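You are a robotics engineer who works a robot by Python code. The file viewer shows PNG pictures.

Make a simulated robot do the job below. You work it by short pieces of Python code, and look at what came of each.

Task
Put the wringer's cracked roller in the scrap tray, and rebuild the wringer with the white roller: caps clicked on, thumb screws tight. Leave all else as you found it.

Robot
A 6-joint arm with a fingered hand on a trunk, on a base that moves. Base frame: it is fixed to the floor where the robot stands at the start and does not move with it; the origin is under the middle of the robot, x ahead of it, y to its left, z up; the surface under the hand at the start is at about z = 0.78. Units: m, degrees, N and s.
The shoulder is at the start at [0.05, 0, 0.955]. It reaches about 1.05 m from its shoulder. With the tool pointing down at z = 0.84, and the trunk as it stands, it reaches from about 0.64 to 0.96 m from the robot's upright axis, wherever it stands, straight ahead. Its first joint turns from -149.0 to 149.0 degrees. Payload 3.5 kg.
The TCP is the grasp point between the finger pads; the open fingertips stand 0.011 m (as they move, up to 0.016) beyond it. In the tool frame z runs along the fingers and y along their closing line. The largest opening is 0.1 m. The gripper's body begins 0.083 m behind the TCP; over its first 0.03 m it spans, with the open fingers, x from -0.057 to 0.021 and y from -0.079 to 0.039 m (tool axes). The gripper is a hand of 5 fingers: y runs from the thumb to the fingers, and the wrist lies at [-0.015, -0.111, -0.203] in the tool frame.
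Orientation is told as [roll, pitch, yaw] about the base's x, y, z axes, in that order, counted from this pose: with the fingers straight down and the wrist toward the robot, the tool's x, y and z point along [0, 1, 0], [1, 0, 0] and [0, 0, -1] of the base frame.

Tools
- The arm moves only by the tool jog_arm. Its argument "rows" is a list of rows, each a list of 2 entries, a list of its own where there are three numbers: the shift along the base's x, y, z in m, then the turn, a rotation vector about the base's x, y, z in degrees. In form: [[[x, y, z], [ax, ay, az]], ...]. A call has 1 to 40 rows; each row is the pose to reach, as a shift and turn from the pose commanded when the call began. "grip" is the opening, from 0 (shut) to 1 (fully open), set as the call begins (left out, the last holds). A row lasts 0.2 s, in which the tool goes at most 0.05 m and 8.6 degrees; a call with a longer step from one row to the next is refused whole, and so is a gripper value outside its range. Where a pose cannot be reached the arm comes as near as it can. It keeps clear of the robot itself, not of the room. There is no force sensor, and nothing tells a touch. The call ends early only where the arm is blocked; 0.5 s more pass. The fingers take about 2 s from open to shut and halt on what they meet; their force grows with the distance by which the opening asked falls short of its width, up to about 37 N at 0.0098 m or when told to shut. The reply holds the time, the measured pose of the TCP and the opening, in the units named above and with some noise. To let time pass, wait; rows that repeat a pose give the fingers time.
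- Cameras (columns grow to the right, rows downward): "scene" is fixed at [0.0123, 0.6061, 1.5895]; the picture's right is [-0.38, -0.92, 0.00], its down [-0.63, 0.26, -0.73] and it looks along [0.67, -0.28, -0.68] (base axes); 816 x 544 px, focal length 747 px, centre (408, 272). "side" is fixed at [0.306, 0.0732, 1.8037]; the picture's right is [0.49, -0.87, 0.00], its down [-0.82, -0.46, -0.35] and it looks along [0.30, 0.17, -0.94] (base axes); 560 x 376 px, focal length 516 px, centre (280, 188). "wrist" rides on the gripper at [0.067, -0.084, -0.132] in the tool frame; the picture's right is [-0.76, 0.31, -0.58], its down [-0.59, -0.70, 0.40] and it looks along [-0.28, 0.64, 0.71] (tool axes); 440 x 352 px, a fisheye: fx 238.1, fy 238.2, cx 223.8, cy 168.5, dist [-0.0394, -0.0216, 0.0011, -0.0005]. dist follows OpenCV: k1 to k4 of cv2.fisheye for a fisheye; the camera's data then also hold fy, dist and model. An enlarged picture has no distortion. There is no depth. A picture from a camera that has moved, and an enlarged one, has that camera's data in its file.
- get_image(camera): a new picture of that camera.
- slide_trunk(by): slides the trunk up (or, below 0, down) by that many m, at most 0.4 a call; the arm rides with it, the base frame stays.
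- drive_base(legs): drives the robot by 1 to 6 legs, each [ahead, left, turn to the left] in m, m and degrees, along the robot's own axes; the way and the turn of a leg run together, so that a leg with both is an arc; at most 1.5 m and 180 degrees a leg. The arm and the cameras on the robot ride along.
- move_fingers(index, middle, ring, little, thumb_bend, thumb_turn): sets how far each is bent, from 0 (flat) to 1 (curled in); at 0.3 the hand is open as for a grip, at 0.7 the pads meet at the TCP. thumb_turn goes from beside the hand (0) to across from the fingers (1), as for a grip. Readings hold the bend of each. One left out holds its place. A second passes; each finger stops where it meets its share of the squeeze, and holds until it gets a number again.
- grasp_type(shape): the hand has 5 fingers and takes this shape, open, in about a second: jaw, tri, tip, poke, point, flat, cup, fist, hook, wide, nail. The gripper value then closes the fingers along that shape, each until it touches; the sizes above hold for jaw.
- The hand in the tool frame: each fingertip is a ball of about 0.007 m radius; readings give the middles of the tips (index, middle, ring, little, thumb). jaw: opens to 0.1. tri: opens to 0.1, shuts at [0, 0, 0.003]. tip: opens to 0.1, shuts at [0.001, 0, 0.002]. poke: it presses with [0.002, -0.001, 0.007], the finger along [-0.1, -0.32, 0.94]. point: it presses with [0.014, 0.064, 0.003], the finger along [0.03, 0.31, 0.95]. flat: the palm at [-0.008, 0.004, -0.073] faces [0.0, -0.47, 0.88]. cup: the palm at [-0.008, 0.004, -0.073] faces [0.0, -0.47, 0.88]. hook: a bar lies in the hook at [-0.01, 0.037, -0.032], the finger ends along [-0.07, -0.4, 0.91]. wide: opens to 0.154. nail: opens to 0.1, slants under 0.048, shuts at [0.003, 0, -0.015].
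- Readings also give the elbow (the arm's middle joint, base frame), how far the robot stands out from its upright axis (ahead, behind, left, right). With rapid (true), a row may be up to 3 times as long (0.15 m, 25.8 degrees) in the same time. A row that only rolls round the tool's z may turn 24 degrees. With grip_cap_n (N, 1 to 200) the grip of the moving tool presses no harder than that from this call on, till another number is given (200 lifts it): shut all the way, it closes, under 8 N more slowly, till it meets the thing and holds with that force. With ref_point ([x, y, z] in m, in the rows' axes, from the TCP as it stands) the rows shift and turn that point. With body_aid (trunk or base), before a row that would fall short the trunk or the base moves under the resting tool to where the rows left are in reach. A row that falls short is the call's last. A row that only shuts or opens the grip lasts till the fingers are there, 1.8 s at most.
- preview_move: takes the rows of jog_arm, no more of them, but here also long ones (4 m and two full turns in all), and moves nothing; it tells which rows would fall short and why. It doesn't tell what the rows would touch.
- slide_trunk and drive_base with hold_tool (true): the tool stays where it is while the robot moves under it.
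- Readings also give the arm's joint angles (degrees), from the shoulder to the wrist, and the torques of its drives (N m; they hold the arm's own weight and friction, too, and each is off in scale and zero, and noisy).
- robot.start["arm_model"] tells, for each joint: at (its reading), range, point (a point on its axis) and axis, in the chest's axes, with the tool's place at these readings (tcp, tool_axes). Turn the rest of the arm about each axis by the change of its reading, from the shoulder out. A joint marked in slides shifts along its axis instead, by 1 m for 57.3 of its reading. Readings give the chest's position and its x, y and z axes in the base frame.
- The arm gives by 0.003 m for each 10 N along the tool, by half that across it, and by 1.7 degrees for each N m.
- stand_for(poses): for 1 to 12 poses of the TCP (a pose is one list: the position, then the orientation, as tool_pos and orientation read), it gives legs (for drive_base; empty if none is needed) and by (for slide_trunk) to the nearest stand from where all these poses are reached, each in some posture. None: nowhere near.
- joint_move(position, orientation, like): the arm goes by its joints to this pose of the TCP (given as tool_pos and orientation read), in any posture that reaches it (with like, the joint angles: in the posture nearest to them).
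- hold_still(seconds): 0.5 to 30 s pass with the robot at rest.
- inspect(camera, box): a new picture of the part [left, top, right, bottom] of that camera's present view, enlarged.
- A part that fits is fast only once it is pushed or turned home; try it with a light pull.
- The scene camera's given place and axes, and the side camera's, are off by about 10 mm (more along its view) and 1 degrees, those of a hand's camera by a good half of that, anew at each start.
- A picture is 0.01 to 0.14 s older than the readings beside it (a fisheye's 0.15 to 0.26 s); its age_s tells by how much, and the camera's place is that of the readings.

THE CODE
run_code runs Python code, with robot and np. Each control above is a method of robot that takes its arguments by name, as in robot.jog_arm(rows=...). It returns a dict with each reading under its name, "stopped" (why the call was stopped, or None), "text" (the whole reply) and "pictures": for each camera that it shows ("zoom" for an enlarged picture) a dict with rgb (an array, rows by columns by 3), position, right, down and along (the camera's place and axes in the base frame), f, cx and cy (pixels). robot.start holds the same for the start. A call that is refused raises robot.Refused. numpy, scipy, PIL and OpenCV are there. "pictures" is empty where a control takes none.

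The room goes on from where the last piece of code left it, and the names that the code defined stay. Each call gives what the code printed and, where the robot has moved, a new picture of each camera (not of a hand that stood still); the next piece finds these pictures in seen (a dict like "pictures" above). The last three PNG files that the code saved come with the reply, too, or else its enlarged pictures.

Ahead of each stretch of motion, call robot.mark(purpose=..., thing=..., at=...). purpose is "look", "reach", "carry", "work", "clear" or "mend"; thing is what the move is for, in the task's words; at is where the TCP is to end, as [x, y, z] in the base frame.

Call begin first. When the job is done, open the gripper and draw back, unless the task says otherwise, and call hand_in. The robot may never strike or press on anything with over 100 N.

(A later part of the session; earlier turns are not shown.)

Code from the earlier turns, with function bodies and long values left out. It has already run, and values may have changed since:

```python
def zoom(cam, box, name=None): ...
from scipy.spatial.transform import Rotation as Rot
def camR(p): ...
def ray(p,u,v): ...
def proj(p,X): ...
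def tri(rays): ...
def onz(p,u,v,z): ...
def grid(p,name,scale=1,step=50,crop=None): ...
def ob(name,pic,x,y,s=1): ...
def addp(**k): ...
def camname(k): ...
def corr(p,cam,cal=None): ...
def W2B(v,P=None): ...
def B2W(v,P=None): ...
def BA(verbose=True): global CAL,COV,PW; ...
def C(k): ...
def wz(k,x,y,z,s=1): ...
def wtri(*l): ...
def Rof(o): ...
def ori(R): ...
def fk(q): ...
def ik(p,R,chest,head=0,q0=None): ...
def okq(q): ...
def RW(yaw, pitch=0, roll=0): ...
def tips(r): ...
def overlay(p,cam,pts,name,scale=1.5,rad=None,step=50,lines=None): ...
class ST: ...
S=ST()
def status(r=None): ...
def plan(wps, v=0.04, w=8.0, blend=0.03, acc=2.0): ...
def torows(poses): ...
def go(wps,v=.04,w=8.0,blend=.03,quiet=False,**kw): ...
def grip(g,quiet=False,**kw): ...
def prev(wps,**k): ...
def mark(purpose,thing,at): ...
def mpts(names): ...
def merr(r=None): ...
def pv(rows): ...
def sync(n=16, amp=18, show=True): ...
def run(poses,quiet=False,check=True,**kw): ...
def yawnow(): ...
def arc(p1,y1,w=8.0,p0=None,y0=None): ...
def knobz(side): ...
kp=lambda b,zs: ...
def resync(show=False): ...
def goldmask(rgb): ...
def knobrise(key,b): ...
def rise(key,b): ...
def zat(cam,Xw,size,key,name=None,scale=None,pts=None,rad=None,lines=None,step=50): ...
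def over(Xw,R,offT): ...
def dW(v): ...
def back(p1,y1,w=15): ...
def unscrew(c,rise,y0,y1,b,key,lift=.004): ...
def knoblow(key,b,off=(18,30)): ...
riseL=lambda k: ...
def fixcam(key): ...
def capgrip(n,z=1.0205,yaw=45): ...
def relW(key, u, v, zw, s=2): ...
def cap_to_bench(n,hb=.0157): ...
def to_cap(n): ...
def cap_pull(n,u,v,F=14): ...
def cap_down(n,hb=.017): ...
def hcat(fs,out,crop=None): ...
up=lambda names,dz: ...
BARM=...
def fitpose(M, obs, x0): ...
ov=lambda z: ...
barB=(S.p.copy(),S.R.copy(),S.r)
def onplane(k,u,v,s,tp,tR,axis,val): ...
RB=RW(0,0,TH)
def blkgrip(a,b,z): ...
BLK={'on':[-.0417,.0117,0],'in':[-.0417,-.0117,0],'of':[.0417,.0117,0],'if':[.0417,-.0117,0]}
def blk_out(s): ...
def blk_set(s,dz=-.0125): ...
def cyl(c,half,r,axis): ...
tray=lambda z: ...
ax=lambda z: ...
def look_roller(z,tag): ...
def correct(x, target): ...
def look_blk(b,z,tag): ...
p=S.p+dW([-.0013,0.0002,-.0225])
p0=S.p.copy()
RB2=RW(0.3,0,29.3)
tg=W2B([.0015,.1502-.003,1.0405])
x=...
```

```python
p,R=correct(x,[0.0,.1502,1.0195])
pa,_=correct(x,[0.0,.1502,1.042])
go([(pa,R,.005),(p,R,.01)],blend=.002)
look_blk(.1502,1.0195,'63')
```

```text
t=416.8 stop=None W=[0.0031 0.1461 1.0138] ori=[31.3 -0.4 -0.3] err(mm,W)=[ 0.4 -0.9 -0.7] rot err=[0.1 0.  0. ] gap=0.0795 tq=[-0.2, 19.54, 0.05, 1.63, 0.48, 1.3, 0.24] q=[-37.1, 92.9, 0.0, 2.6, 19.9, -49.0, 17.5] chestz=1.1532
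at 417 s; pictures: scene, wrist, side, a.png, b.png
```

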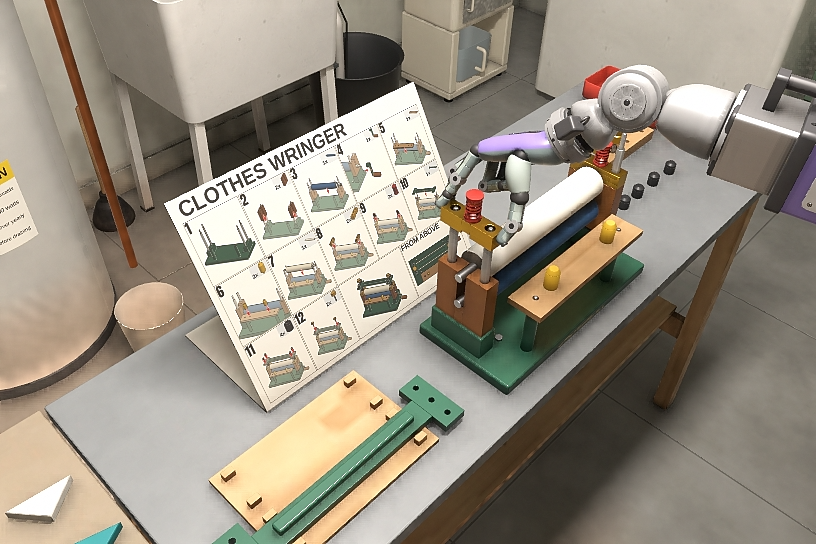

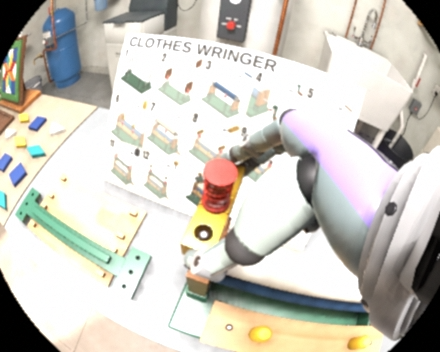

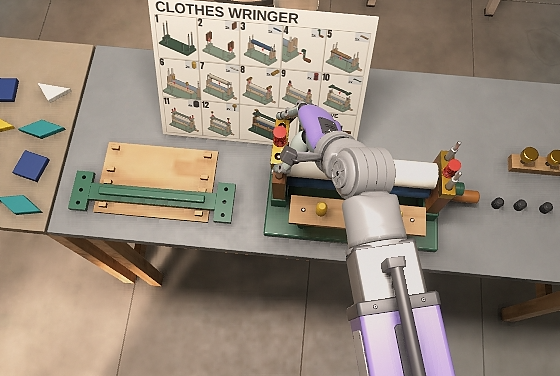

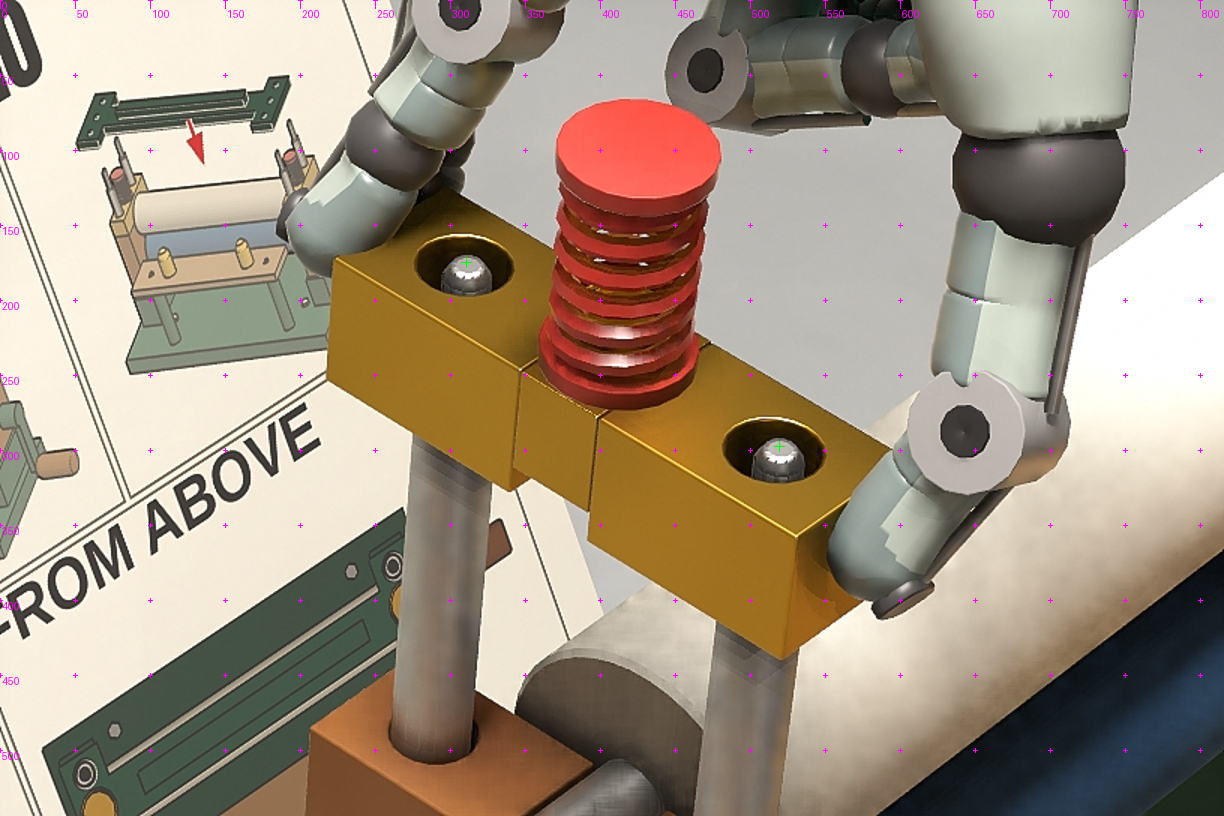

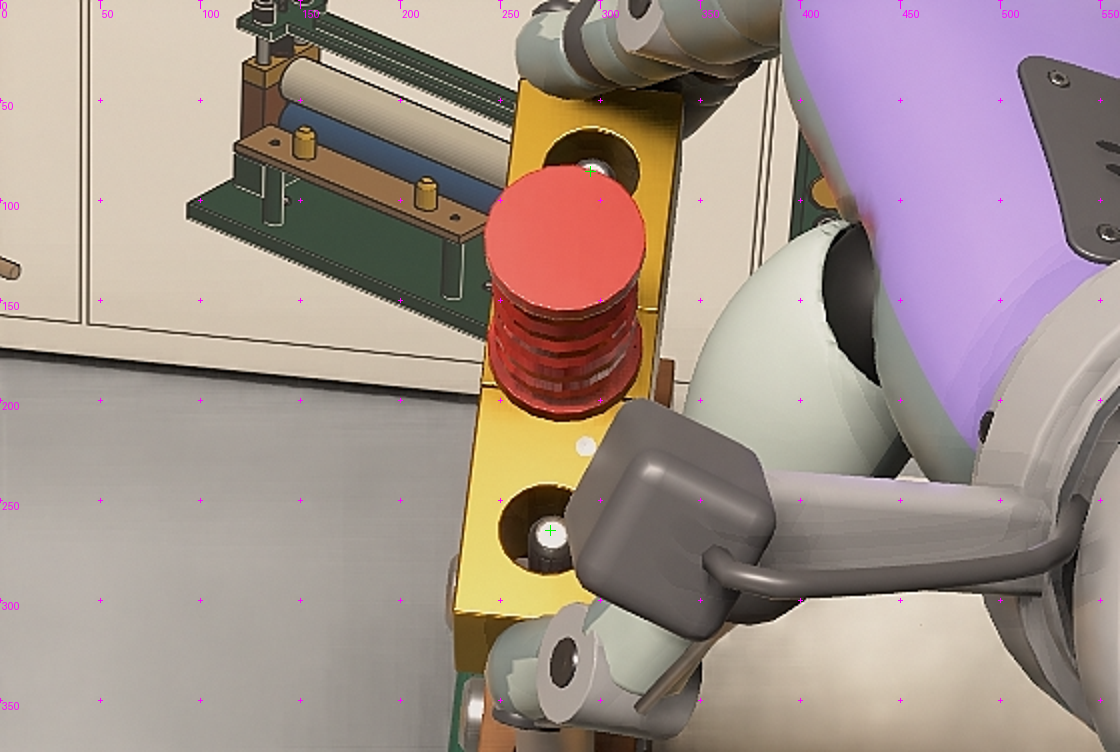

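```python
p0=S.p+dW([-.0002,-.0002,0]); R=S.R.copy()
go([(p0+[0,0,-.011],R,.005),(p0+[0,0,-.055],R,.015),(p0+[0,0,-.0665],R,.006)],blend=.001)
look_blk(.1502,.9535,'64')
```

```text
t=418.9 stop=None W=[0.0024 0.1463 0.9473] ori=[31.2 -0.5 -0.2] err(mm,W)=[-0.1 -0.5 -0.7] rot err=[ 0.  -0.1  0.1] gap=0.0793 tq=[-0.62, 19.13, 0.43, -2.39, 0.52, 1.32, 0.23] q=[-37.0, 85.7, 0.0, 2.6, 22.5, -42.4, 13.7] chestz=1.1532
at 419 s; pictures: scene, wrist, side, a.png, b.png
```

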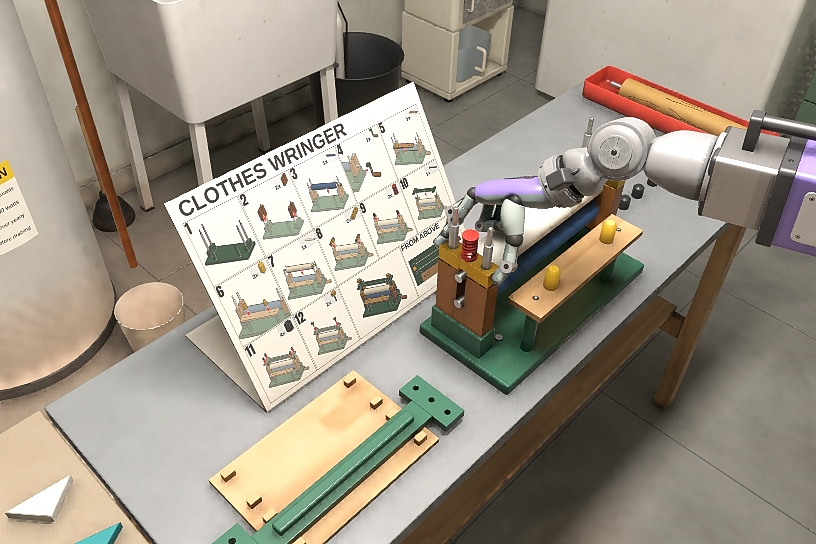

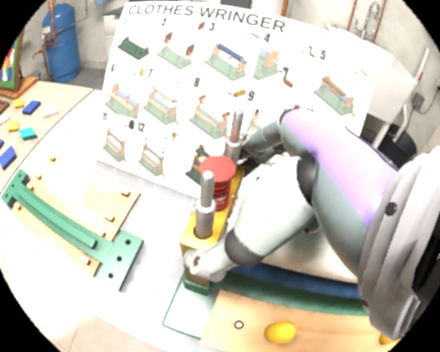

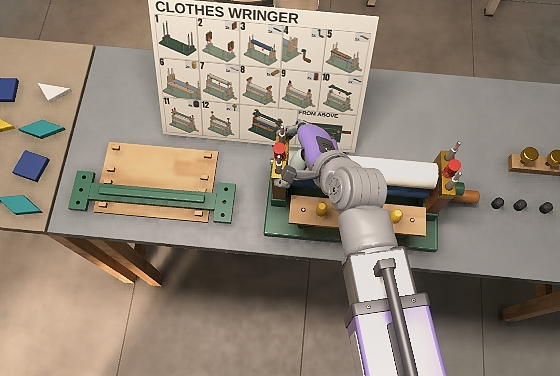

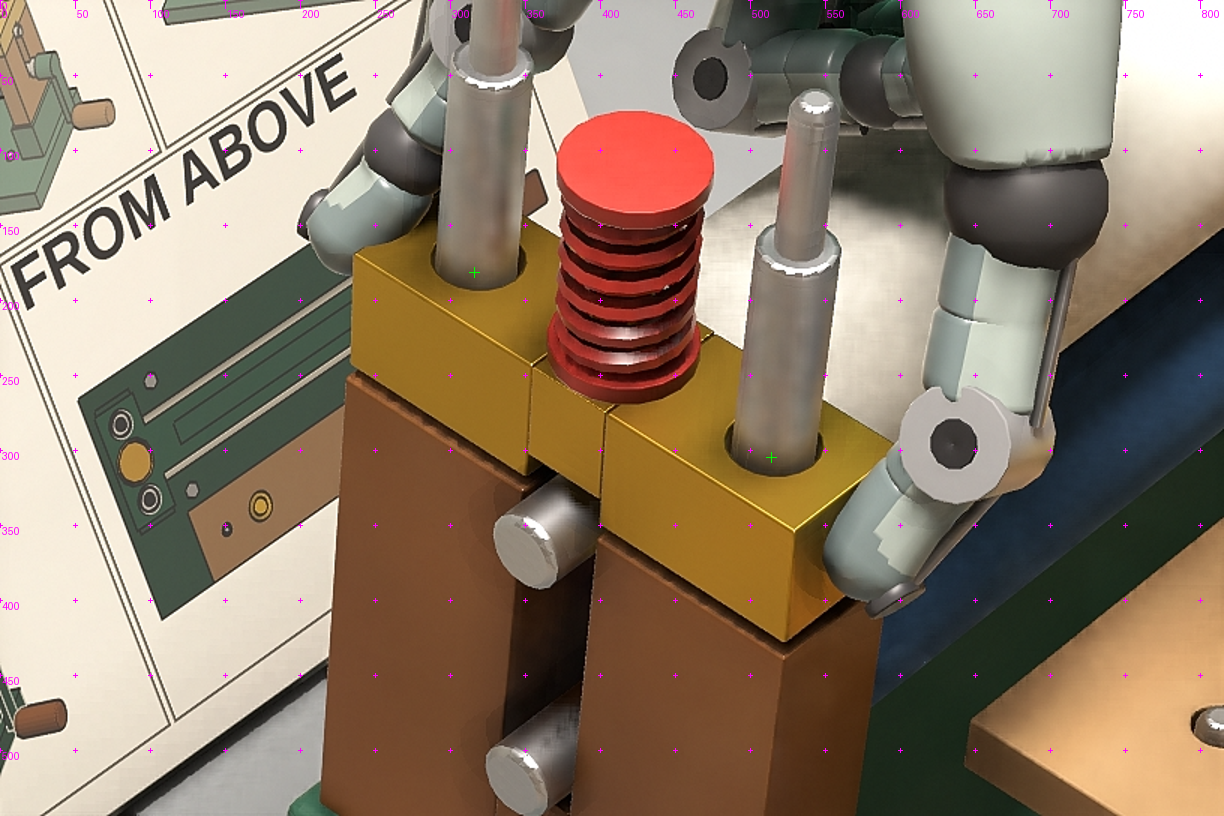

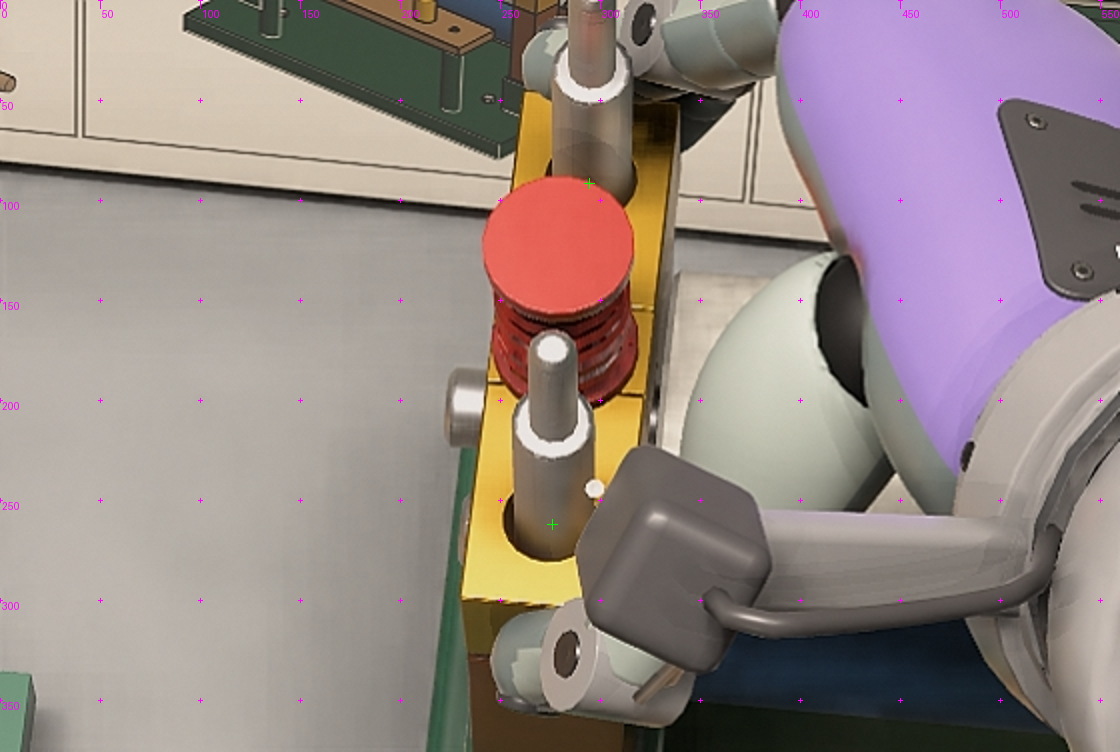

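```python
print(BARM); print(B2W(barB[0]), Rot.from_matrix(barB[1]@RW(0).T).as_rotvec(degrees=True) if isinstance(barB[1],np.ndarray) else barB[1]['orientation'])
zat('scene',[-.0475,.262,.80],136,'scbR','a.png'); zat('scene',[-.0475,.52,.80],136,'scbL','b.png')
zat('side',[-.0475,.262,.80],93,'sibR','c1.png'); zat('side',[-.0475,.562,.80],93,'sibL','c2.png'); hcat(['c2.png','c1.png'],'c.png',(300,0,900,752))
for i,(p,R,r) in enumerate(S.log):
    if 96<=i<=112:
        t=np.array([B2W(x) for x in tips(r)])
        print(i,r['clock'],np.round(B2W(p),4),np.round(Rot.from_matrix(R@RW(0).T).as_rotvec(degrees=True),1),'gap',r['finger_gap'],'idx',t[0],'mid',t[1],'th',t[4],'tq2',r['joint torques'][1])
```

```text
{'hL': [0, 0.15, 0], 'hLF': [0.028, 0.15, 0], 'hLN': [-0.028, 0.15, 0], 'hR': [0, -0.15, 0], 'hRF': [0.028, -0.15, 0], 'hRN': [-0.028, -0.15, 0], 'Lof': [0.0419, 0.168, 0], 'Lon': [-0.0419, 0.168, 0], 'Lif': [0.0419, 0.132, 0], 'Lin': [-0.0419, 0.132, 0], 'Rof': [0.0419, -0.168, 0], 'Ron': [-0.0419, -0.168, 0], 'Rif': [0.0419, -0.132, 0], 'Rin': [-0.0419, -0.132, 0]}
[-0.0472  0.4119  0.7961] [-1.0607 -0.5699  0.4288]
96 273.4 [ 0.009  -0.3453  0.797 ] [ 0.  0. 15.] gap 0.0143 idx [ 0.0195 -0.3344  0.7957] mid [ 0.0244 -0.3514  0.7967] th [-0.0027 -0.3494  0.7972] tq2 16.17
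97 275.1 [ 0.009  -0.3453  0.797 ] [ 0.  0. 15.] gap 0.0412 idx [ 0.0334 -0.3308  0.7933] mid [ 0.0384 -0.3481  0.7933] th [-0.0168 -0.3544  0.7936] tq2 18.99
98 279.8 [0.0273 0.1495 1.0212] [ 0.  0. 45.] gap 0.0428 idx [0.0407 0.1745 1.0154] mid [0.0537 0.1619 1.0154] th [0.0076 0.128  1.0167] tq2 18.68
99 281.7 [0.0274 0.1492 1.0214] [ 0.3 -0.1 44.8] gap 0.016 idx [0.0302 0.1648 1.0159] mid [0.0438 0.1524 1.0163] th [0.0176 0.1393 1.0165] tq2 19.45
100 283.0 [0.0274 0.1492 1.0304] [ 0.3 -0.1 44.8] gap 0.0119 idx [0.0299 0.1638 1.0259] mid [0.0438 0.1532 1.0262] th [0.0177 0.1411 1.0274] tq2 17.76
101 287.7 [ 0.009  -0.2983  0.7943] [ 0.  0. 15.] gap 0.0112 idx [ 0.0166 -0.2875  0.7931] mid [ 0.0246 -0.3035  0.7932] th [-0.003  -0.3017  0.7943] tq2 16.49
102 289.6 [ 0.009  -0.2983  0.7943] [ 0.  0. 15.] gap 0.0404 idx [ 0.0332 -0.2843  0.7922] mid [ 0.0369 -0.3003  0.7921] th [-0.0181 -0.3054  0.7939] tq2 17.15
103 293.7 [0.     0.     1.0048] [0. 0. 0.] gap 0.0557 idx [0.0356 0.008  0.9999] mid [ 0.035  -0.0083  1.0005] th [-0.0353  0.0001  1.0015] tq2 15.07
104 294.6 [0.     0.     1.0032] [0. 0. 0.] gap 0.0426 idx [0.0246 0.0085 1.001 ] mid [ 0.0252 -0.0083  0.9999] th [-0.0309  0.0006  1.001 ] tq2 15.82
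105 295.5 [0.     0.     1.0032] [0. 0. 0.] gap 0.0344 idx [0.0234 0.0105 1.0002] mid [ 0.0237 -0.007   1.0004] th [-0.025   0.0014  1.0004] tq2 16.1
106 297.0 [0.     0.     1.0132] [0. 0. 0.] gap 0.0271 idx [0.0247 0.008  1.0074] mid [ 0.0243 -0.0083  1.0071] th [-0.0203 -0.0004  1.0092] tq2 20.44
107 298.8 [0.   0.   1.06] [0. 0. 0.] gap 0.0271 idx [0.0243 0.0086 1.0566] mid [ 0.024  -0.0077  1.0563] th [-0.0207  0.0002  1.0584] tq2 19.65
108 303.3 [-0.047  0.412  0.822] [-0.9 -0.4  0.3] gap 0.0271 idx [-0.0232  0.4196  0.8197] mid [-0.0245  0.4035  0.8199] th [-0.0682  0.4109  0.8216] tq2 26.45
109 304.8 [-0.0472  0.4119  0.7961] [-1.1 -0.6  0.4] gap 0.027 idx [-0.0249  0.4216  0.7951] mid [-0.0247  0.4057  0.7945] th [-0.0686  0.4131  0.7961] tq2 18.04
110 306.3 [-0.0472  0.4119  0.7961] [-1.1 -0.6  0.4] gap 0.0481 idx [-0.0205  0.4205  0.795 ] mid [-0.0179  0.4032  0.796 ] th [-0.0756  0.4113  0.7965] tq2 17.66
111 307.6 [-0.0472  0.4119  0.8711] [0. 0. 0.] gap 0.0481 idx [-0.0183  0.4228  0.8681] mid [-0.0178  0.4049  0.8683] th [-0.078   0.4126  0.8693] tq2 19.94
112 311.0 [0.     0.1488 0.9876] [25.7 11.1 -0. ] gap 0.0999 idx [0.0542 0.1574 0.9938] mid [0.0564 0.1441 0.9821] th [-0.0591  0.1508  0.9868] tq2 16.37
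at 419 s; pictures: a.png, b.png, c.png
```

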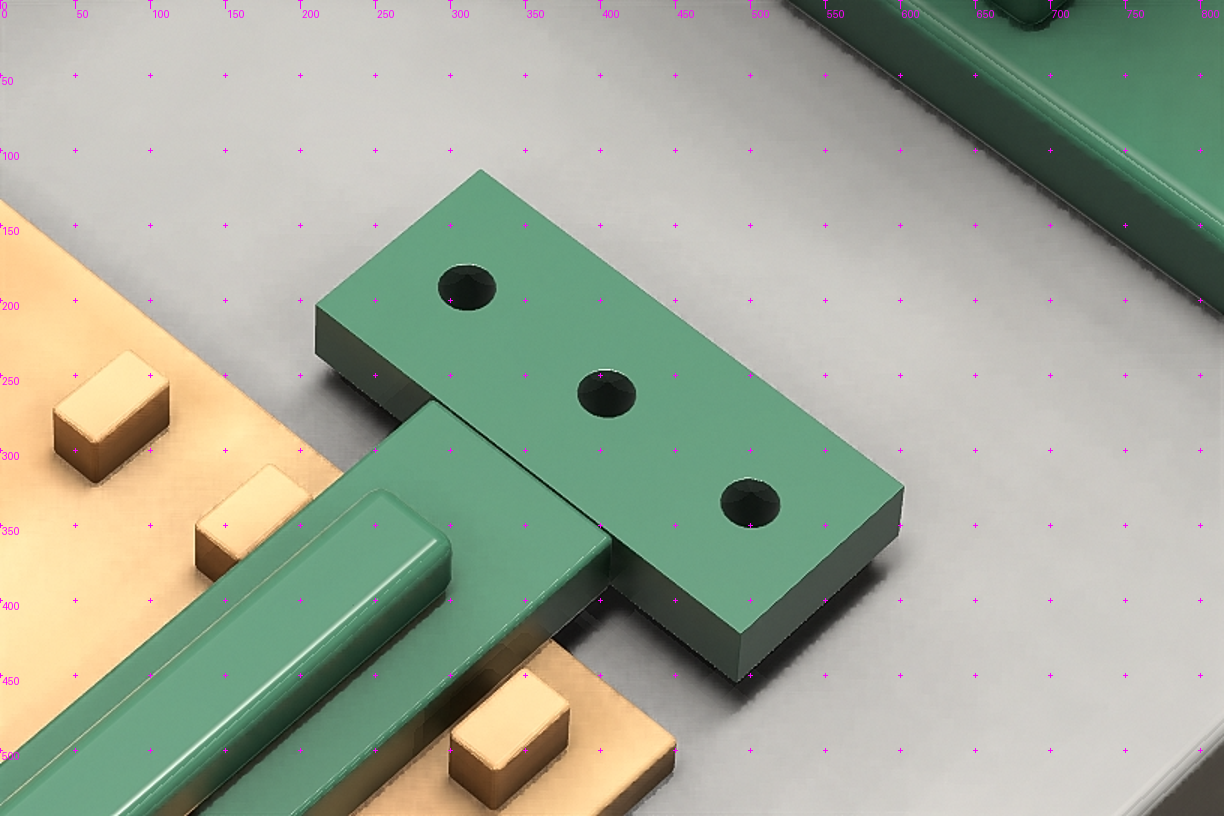

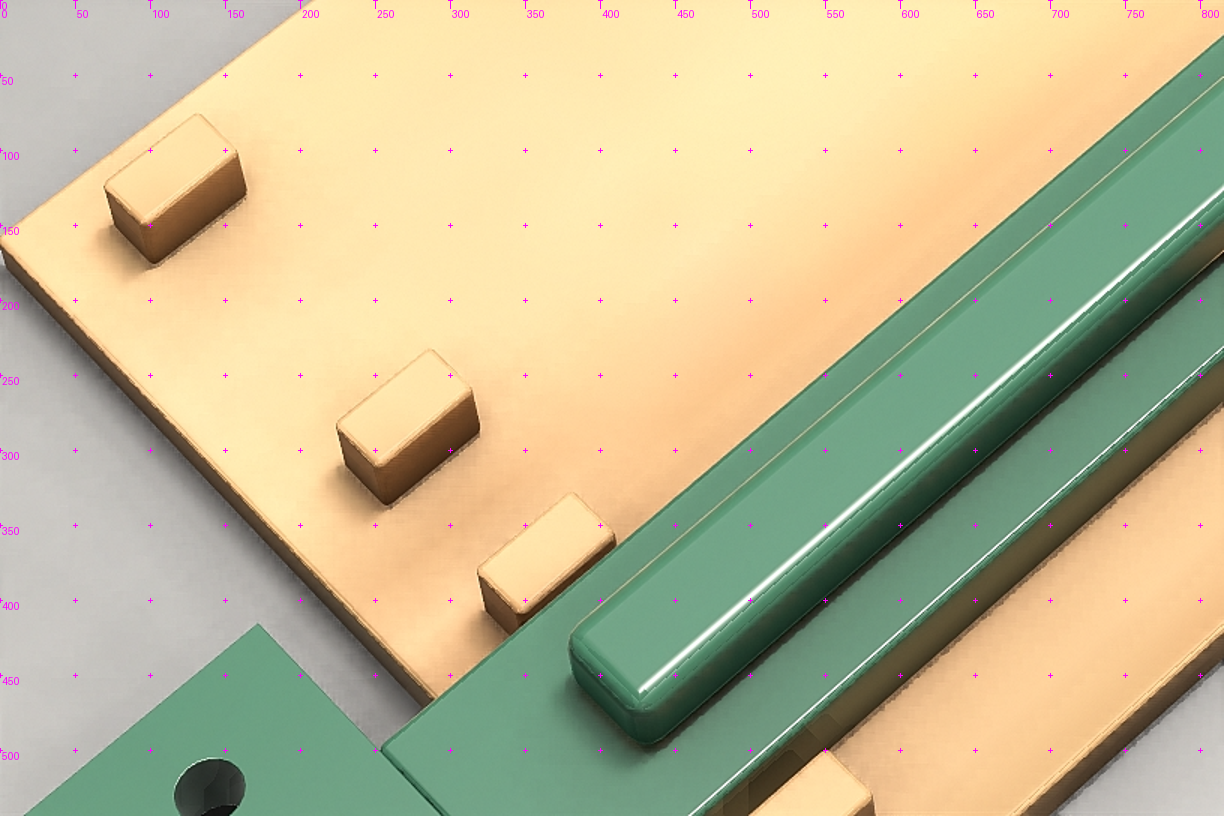

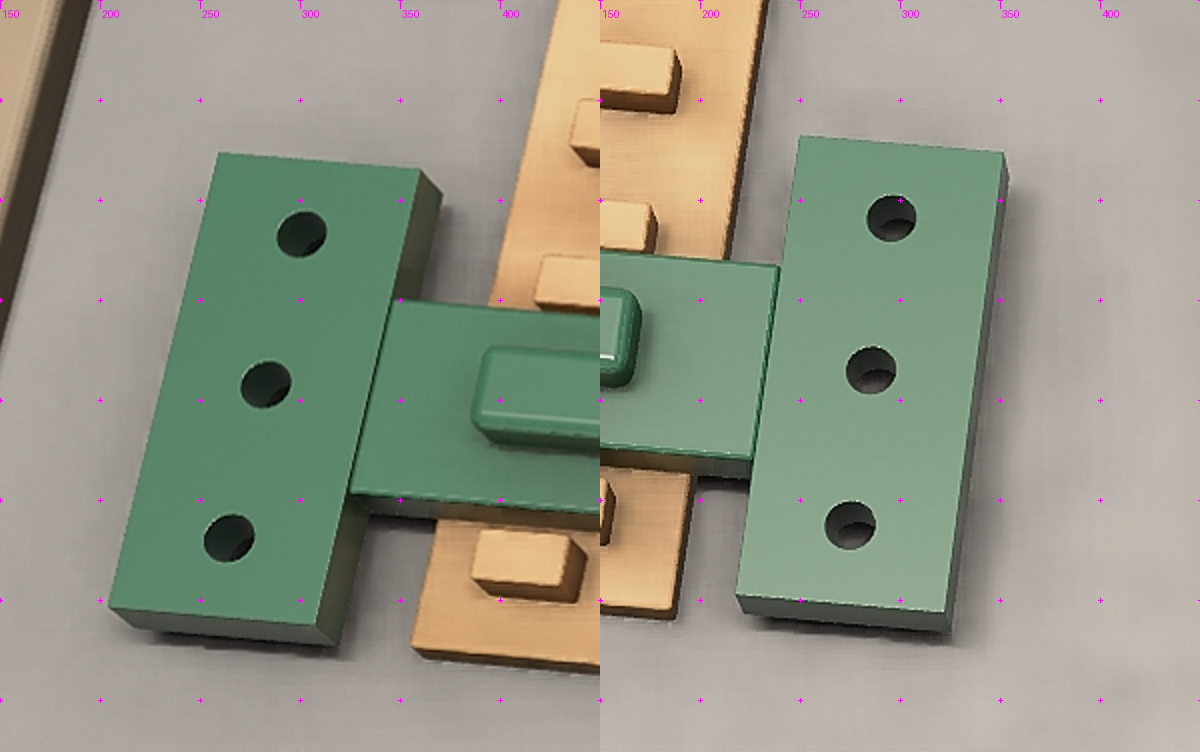

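```python
xb=fitpose(BARM,[('hRF','scbR',467,287,1.5),('hR','scbR',606,393,1.5),('hRN','scbR',750,503,1.5),('hLF','scbL',209,793,1.5),
('hLF','sibL',601,234,2),('hL','sibL',565,384,2),('hLN','sibL',529,538,2),('hRF','sibR',591,218,2),('hR','sibR',571,370,2),('hRN','sibR',550,525,2)],[-.0475,.412,.8])
print(wtri(('scbR',606,393,1.5),('sibR',571,370,2)),wtri(('scbL',209,793,1.5),('sibL',601,234,2)))
print(barB[1]['tool_pos'],B2W(np.array(barB[1]['tool_pos'])) if isinstance(barB[1],dict) else '') if isinstance(barB[1],dict) else print(B2W(np.array(S.log[109][2]['tool_pos'])),S.log[109][2]['orientation'],B2W(np.array(S.log[110][2]['tool_pos'])))
```

```text
pose [-0.0469  0.4117  0.8018] [-0.09  0.07  0.53] rms px 0.24
(array([-0.0454,  0.2616,  0.8019]), array([0.1, 0.1])) (array([-0.0203,  0.562 ,  0.8015]), array([0.1, 0.1]))
[-0.0481  0.4139  0.7992] [-1.0, -0.3, 23.6] [-0.0483  0.4118  0.799 ]
at 419 s; pictures: none, as the robot has not moved
```

```python
go([(S.p+[0,0,-.0028],S.R,.003)])
mark('clear','left bearing block',S.p+[0,0,.11])
grip(1.0); resync(True)
p0=S.p.copy(); Rb=RW(.53)
tg=W2B([-.0465,.4115,.7998])
mark('reach','top bar',tg)
go([(p0+[0,0,.105],S.R,.035),(W2B([-.015,.22,1.06]),RW(.5,0,20)),(W2B([-.045,.39,.96]),Rb),(tg+[0,0,.10],Rb)],v=.045,blend=.03,quiet=True)
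go([(tg+[0,0,.02],Rb,.022)],grip=.56)
print(np.round([B2W(t) for t in tips(S.r)],4))
zat('scene',[0,.15,.965],136,'scL65','b.png',pts=[W2B([a,.1502,.9535]) for a in (-.028,.028)])
zat('scene',[-.047,.412,.81],136,'scb65','a.png',pts=list(tips(S.r)))
zat('side',[-.047,.412,.81],93,'sib65','c.png',pts=list(tips(S.r)))
```

```text
t=419.6 stop=None W=[0.002  0.1469 0.9463] ori=[31.3 -0.7 -0.3] err(mm,W)=[-0.5  0.1  1.1] rot err=[ 0.2 -0.2  0. ] gap=0.0791 tq=[-0.28, 16.1, 0.29, -2.29, 0.41, 0.92, 0.0] q=[-37.0, 85.4, 0.0, 2.6, 22.7, -42.0, 13.5] chestz=1.1533
t=421.1 stop=None W=[0.0016 0.1466 0.9452] ori=[31.3 -0.6 -0.3] err(mm,W)=[-0.8 -0.2 -0. ] rot err=[ 0.1 -0.1  0. ] gap=0.1 tq=[-0.62, 16.63, 0.14, -2.63, 0.28, 0.8, 0.11] q=[-37.1, 85.3, 0.0, 2.6, 22.5, -42.0, 13.7] chestz=1.1532
resync [0.1 0.  0.1] [ 0.1 -0.1  0. ]
t=425.6 stop=None W=[-0.0489  0.4107  0.8203] ori=[0.1 0.2 0.4] err(mm,W)=[-2.4 -0.8  0.5] rot err=[ 0.   0.2 -0.1] gap=0.0578 tq=[0.32, 19.92, -0.2, -4.49, -0.56, 0.6, 0.06] q=[-70.1, 79.2, 0.0, 11.7, -31.3, -56.1, 58.7] chestz=1.153
[[-0.015   0.42    0.8159]
 [-0.0154  0.4021  0.8158]
 [-0.0657  0.3872  0.8609]
 [-0.0639  0.3775  0.869 ]
 [-0.0854  0.4113  0.8172]]
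at 426 s; pictures: scene, wrist, side, b.png, a.png, c.png
```

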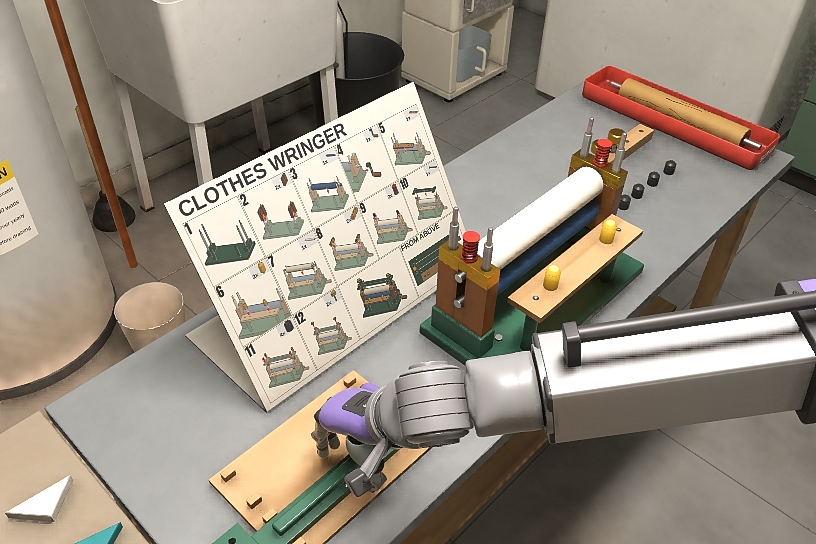

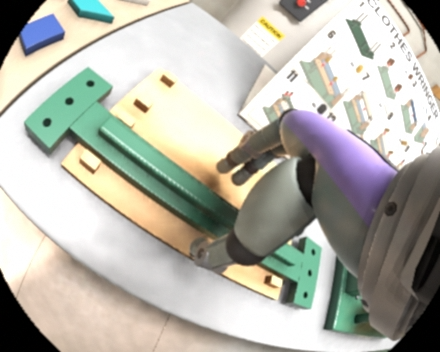

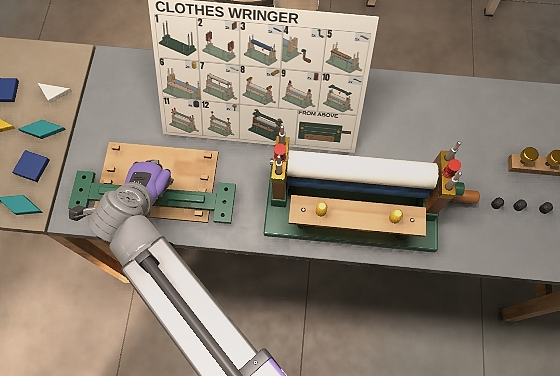

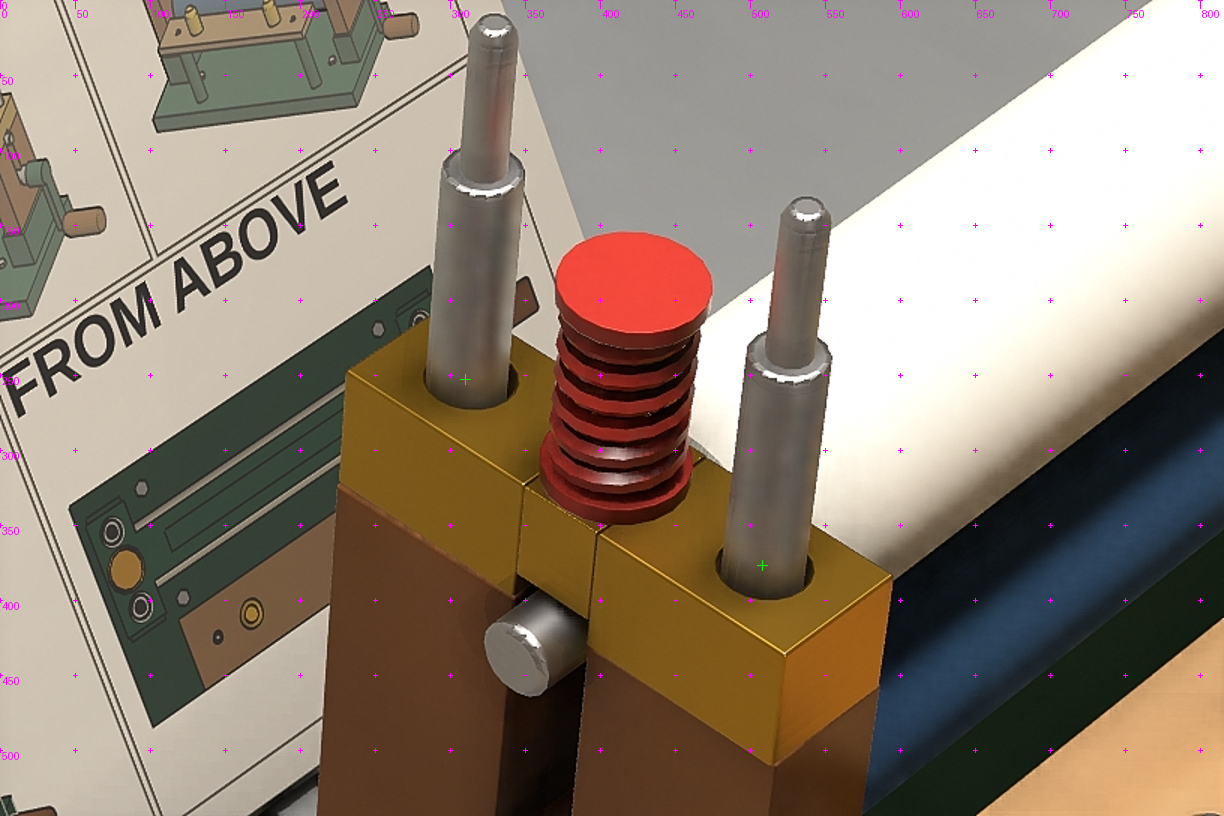

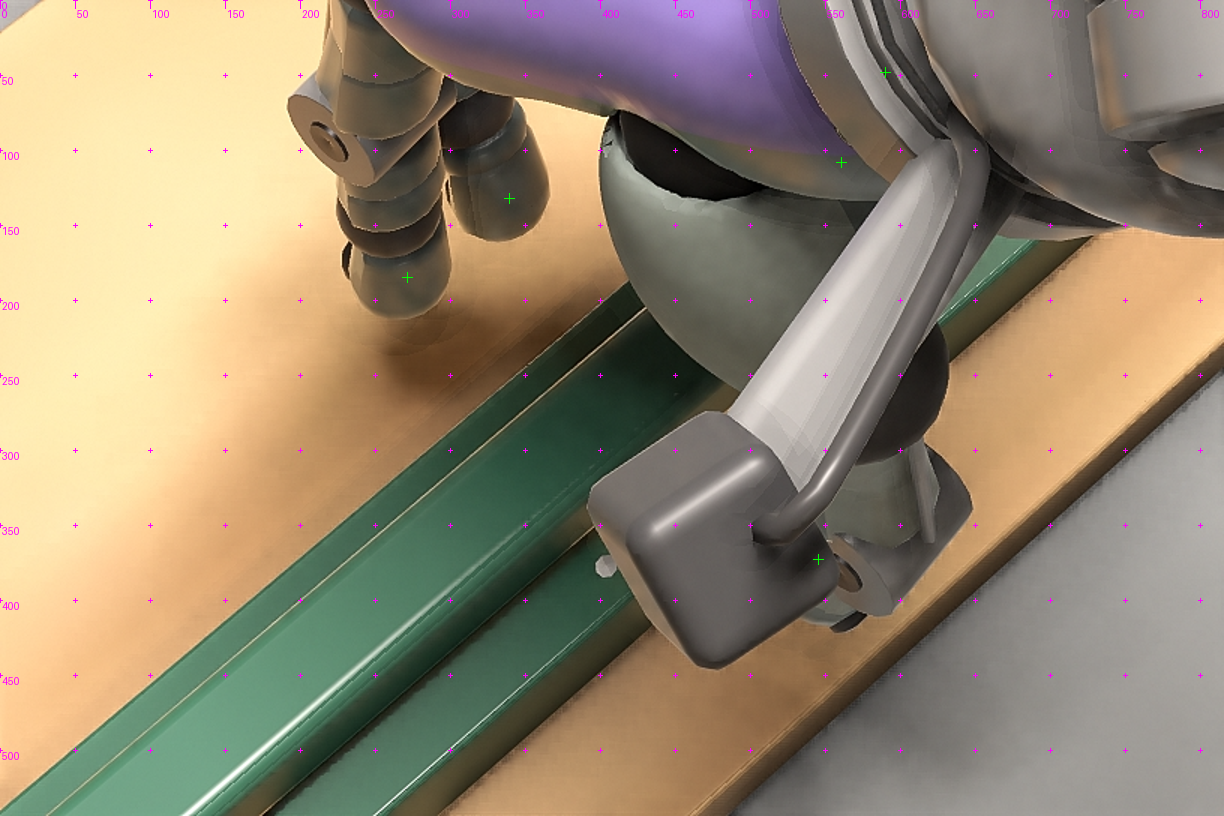

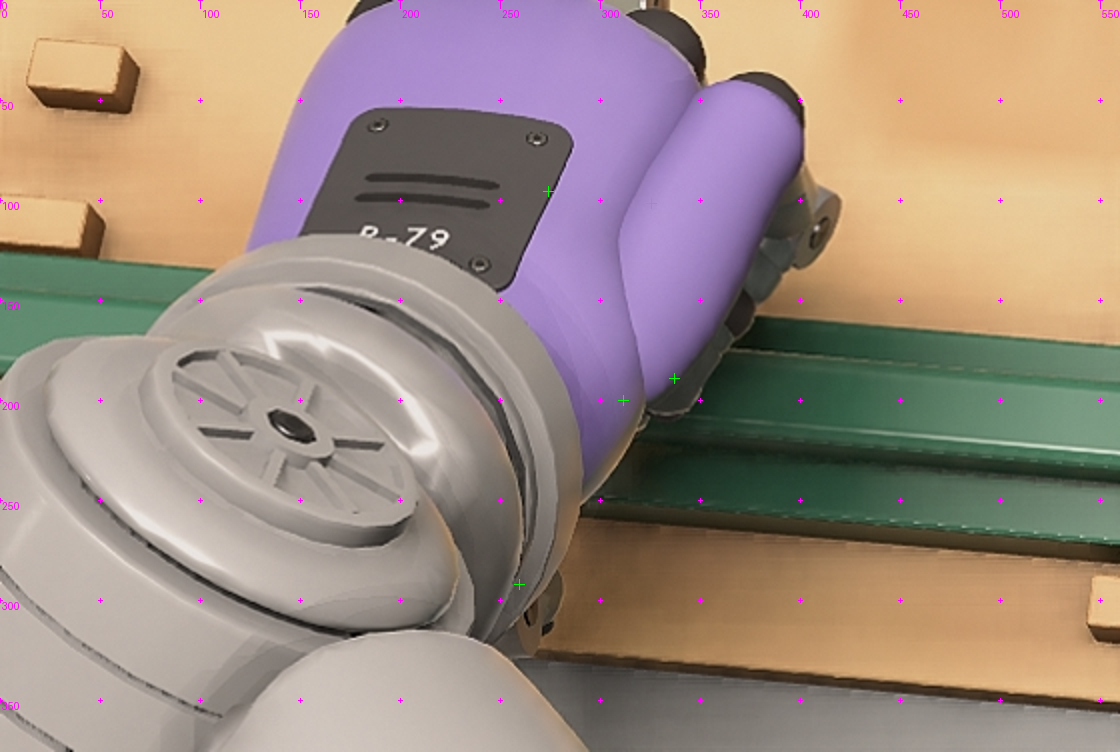

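```python
p=S.p+dW([.0015,.0005,-.0203])
go([(p,Rb,.012)])
run([(p,Rb)]*5,grip=0,grip_cap_n=28)
print(np.round([B2W(t) for t in tips(S.r)],4))
zat('scene',[-.047,.412,.81],136,'scb66','a.png',pts=list(tips(S.r)))
zat('scene',[-.0475,.262,.80],136,'scbR66','b.png')
```

```text
t=427.3 stop=None W=[-0.0437  0.4121  0.7997] ori=[0.1 0.2 0.4] err(mm,W)=[1.3 0.1 0.2] rot err=[ 0.   0.2 -0.1] gap=0.0587 tq=[0.16, 19.2, -0.27, -5.46, -0.54, 0.55, 0.14] q=[-69.9, 77.6, 0.0, 12.1, -31.9, -54.5, 59.6] chestz=1.153
t=428.8 stop=None W=[-0.0444  0.4122  0.8002] ori=[0.1 0.4 0.4] err(mm,W)=[0.6 0.2 0.7] rot err=[-0.1  0.4 -0.1] gap=0.0326 tq=[0.14, 17.49, 0.32, -5.35, -0.35, 0.19, -0.01] q=[-69.9, 77.7, 0.0, 12.1, -31.6, -54.7, 59.4] chestz=1.153
[[-0.0217  0.4218  0.7958]
 [-0.0196  0.4036  0.7956]
 [-0.0607  0.3884  0.8416]
 [-0.0599  0.3797  0.85  ]
 [-0.0737  0.4119  0.7957]]
at 429 s; pictures: scene, wrist, side, a.png, b.png
```

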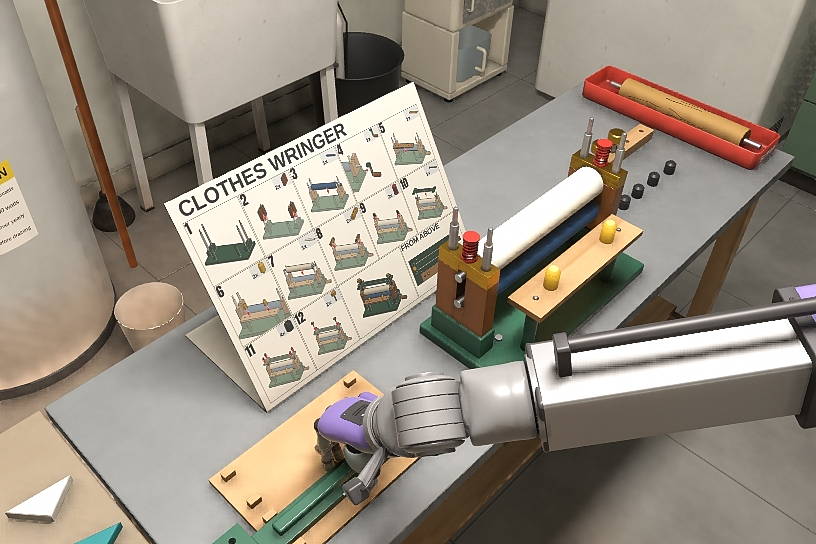

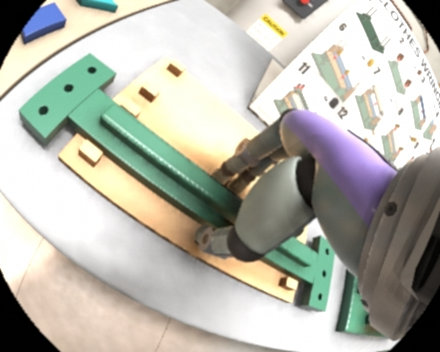

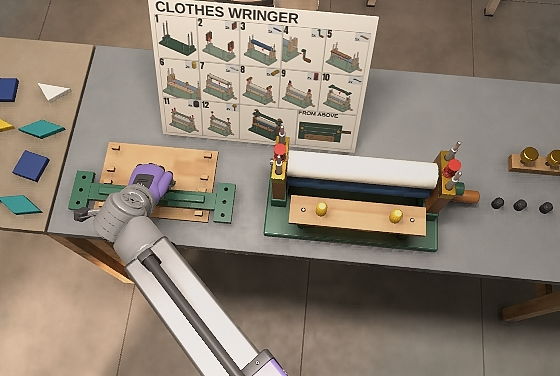

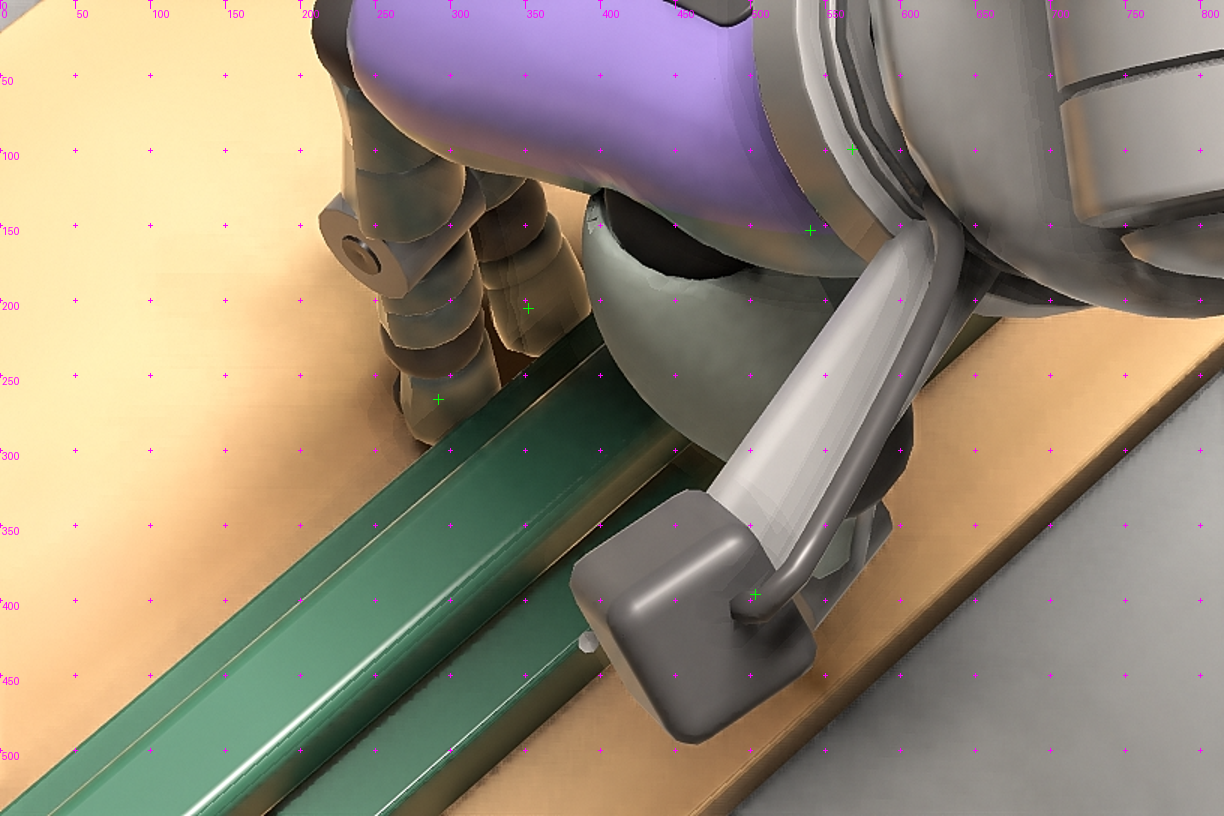

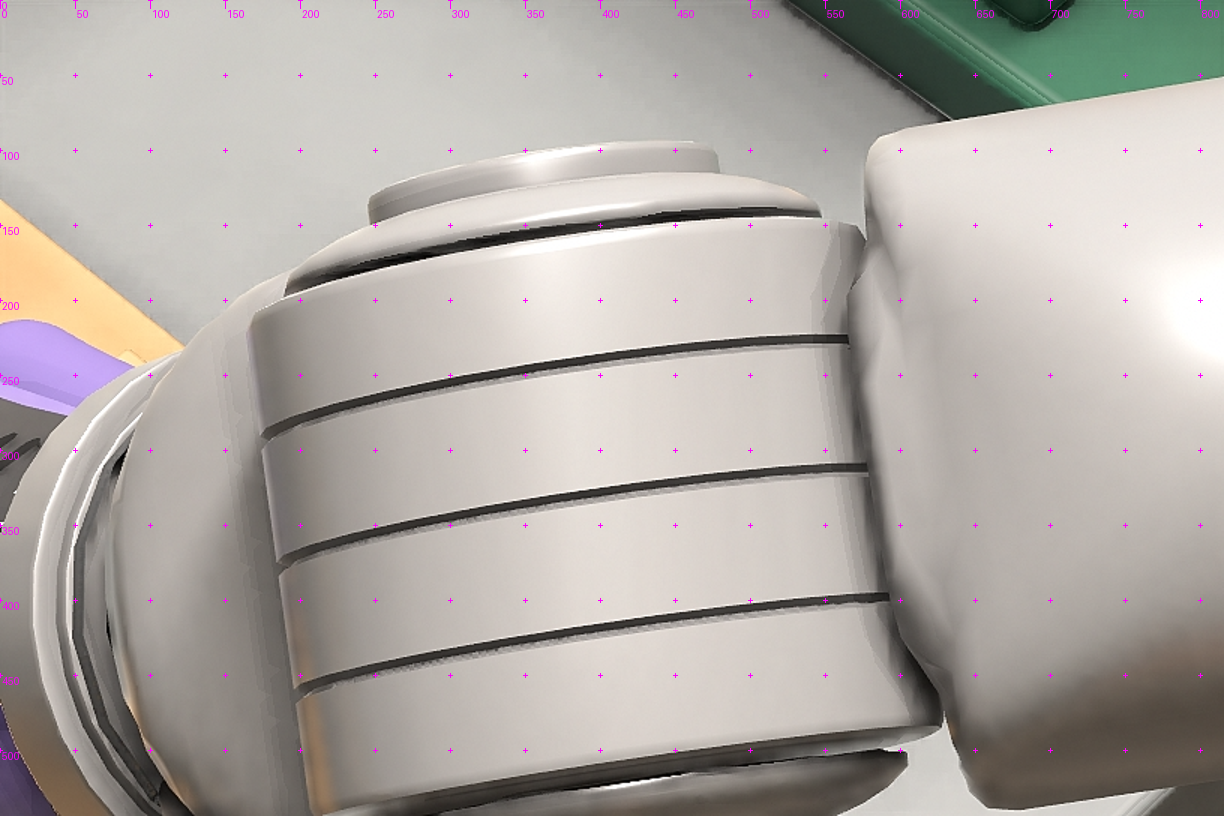

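```python
p0=S.p.copy()
mark('carry','top bar',W2B([0,0,1.0032]))
run([(p0,Rb)]*2+[(p0+[0,0,.002],Rb),(p0+[0,0,.006],Rb),(p0+[0,0,.012],Rb)],grip=0,grip_cap_n=28)
if S.r['finger_gap']>.02 and S.r['joint torques'][1]>22:
    tg=W2B([0.001,0,1.040])
    go([(W2B([-.045,.412,.86]),Rb,.025),(W2B([-.045,.412,1.03]),Rb),(W2B([-.035,.35,1.075]),Rb),(W2B([0,.04,1.07]),RW(0)),(tg+[0,0,.015],RW(0),.025),(tg,RW(0),.01)],v=.036,blend=.04)
def look_bar(z,tag):
    P=lambda b:[W2B([a,b,z]) for a in (-.028,0,.028)]
    zat('scene',[0,.15,z-.01],136,'scL'+tag,'a.png',pts=P(.1502)); zat('scene',[0,-.15,z-.01],136,'scR'+tag,'b.png',pts=P(-.1502))
    zat('side',[0,.15,z],93,'siL'+tag,'c1.png',pts=P(.1502)); zat('side',[0,-.15,z],93,'siR'+tag,'c2.png',pts=P(-.1502)); hcat(['c1.png','c2.png'],'c.png',(300,0,900,752))
look_bar(1.0415,'67')
```

```text
t=430.5 stop=None W=[-0.0452  0.4113  0.8117] ori=[0.  0.4 0.4] err(mm,W)=[-0.2 -0.7  0.2] rot err=[-0.2  0.4 -0.1] gap=0.0231 tq=[-0.07, 24.03, 0.65, -6.56, -0.94, 0.98, 0.07] q=[-69.9, 78.5, 0.0, 12.0, -31.5, -55.4, 59.0] chestz=1.1533
t=436.2 stop=None W=[0.0002 0.0009 1.0381] ori=[0.2 0.3 0. ] err(mm,W)=[-0.8  0.9 -1.9] rot err=[0.1 0.4 0. ] gap=0.0215 tq=[-0.57, 20.23, 0.66, 4.44, -0.15, 1.39, 0.15] q=[-32.3, 99.8, 0.0, 2.4, -5.7, -63.5, 9.9] chestz=1.1526
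at 436 s; pictures: scene, wrist, side, a.png, b.png, c.png
```

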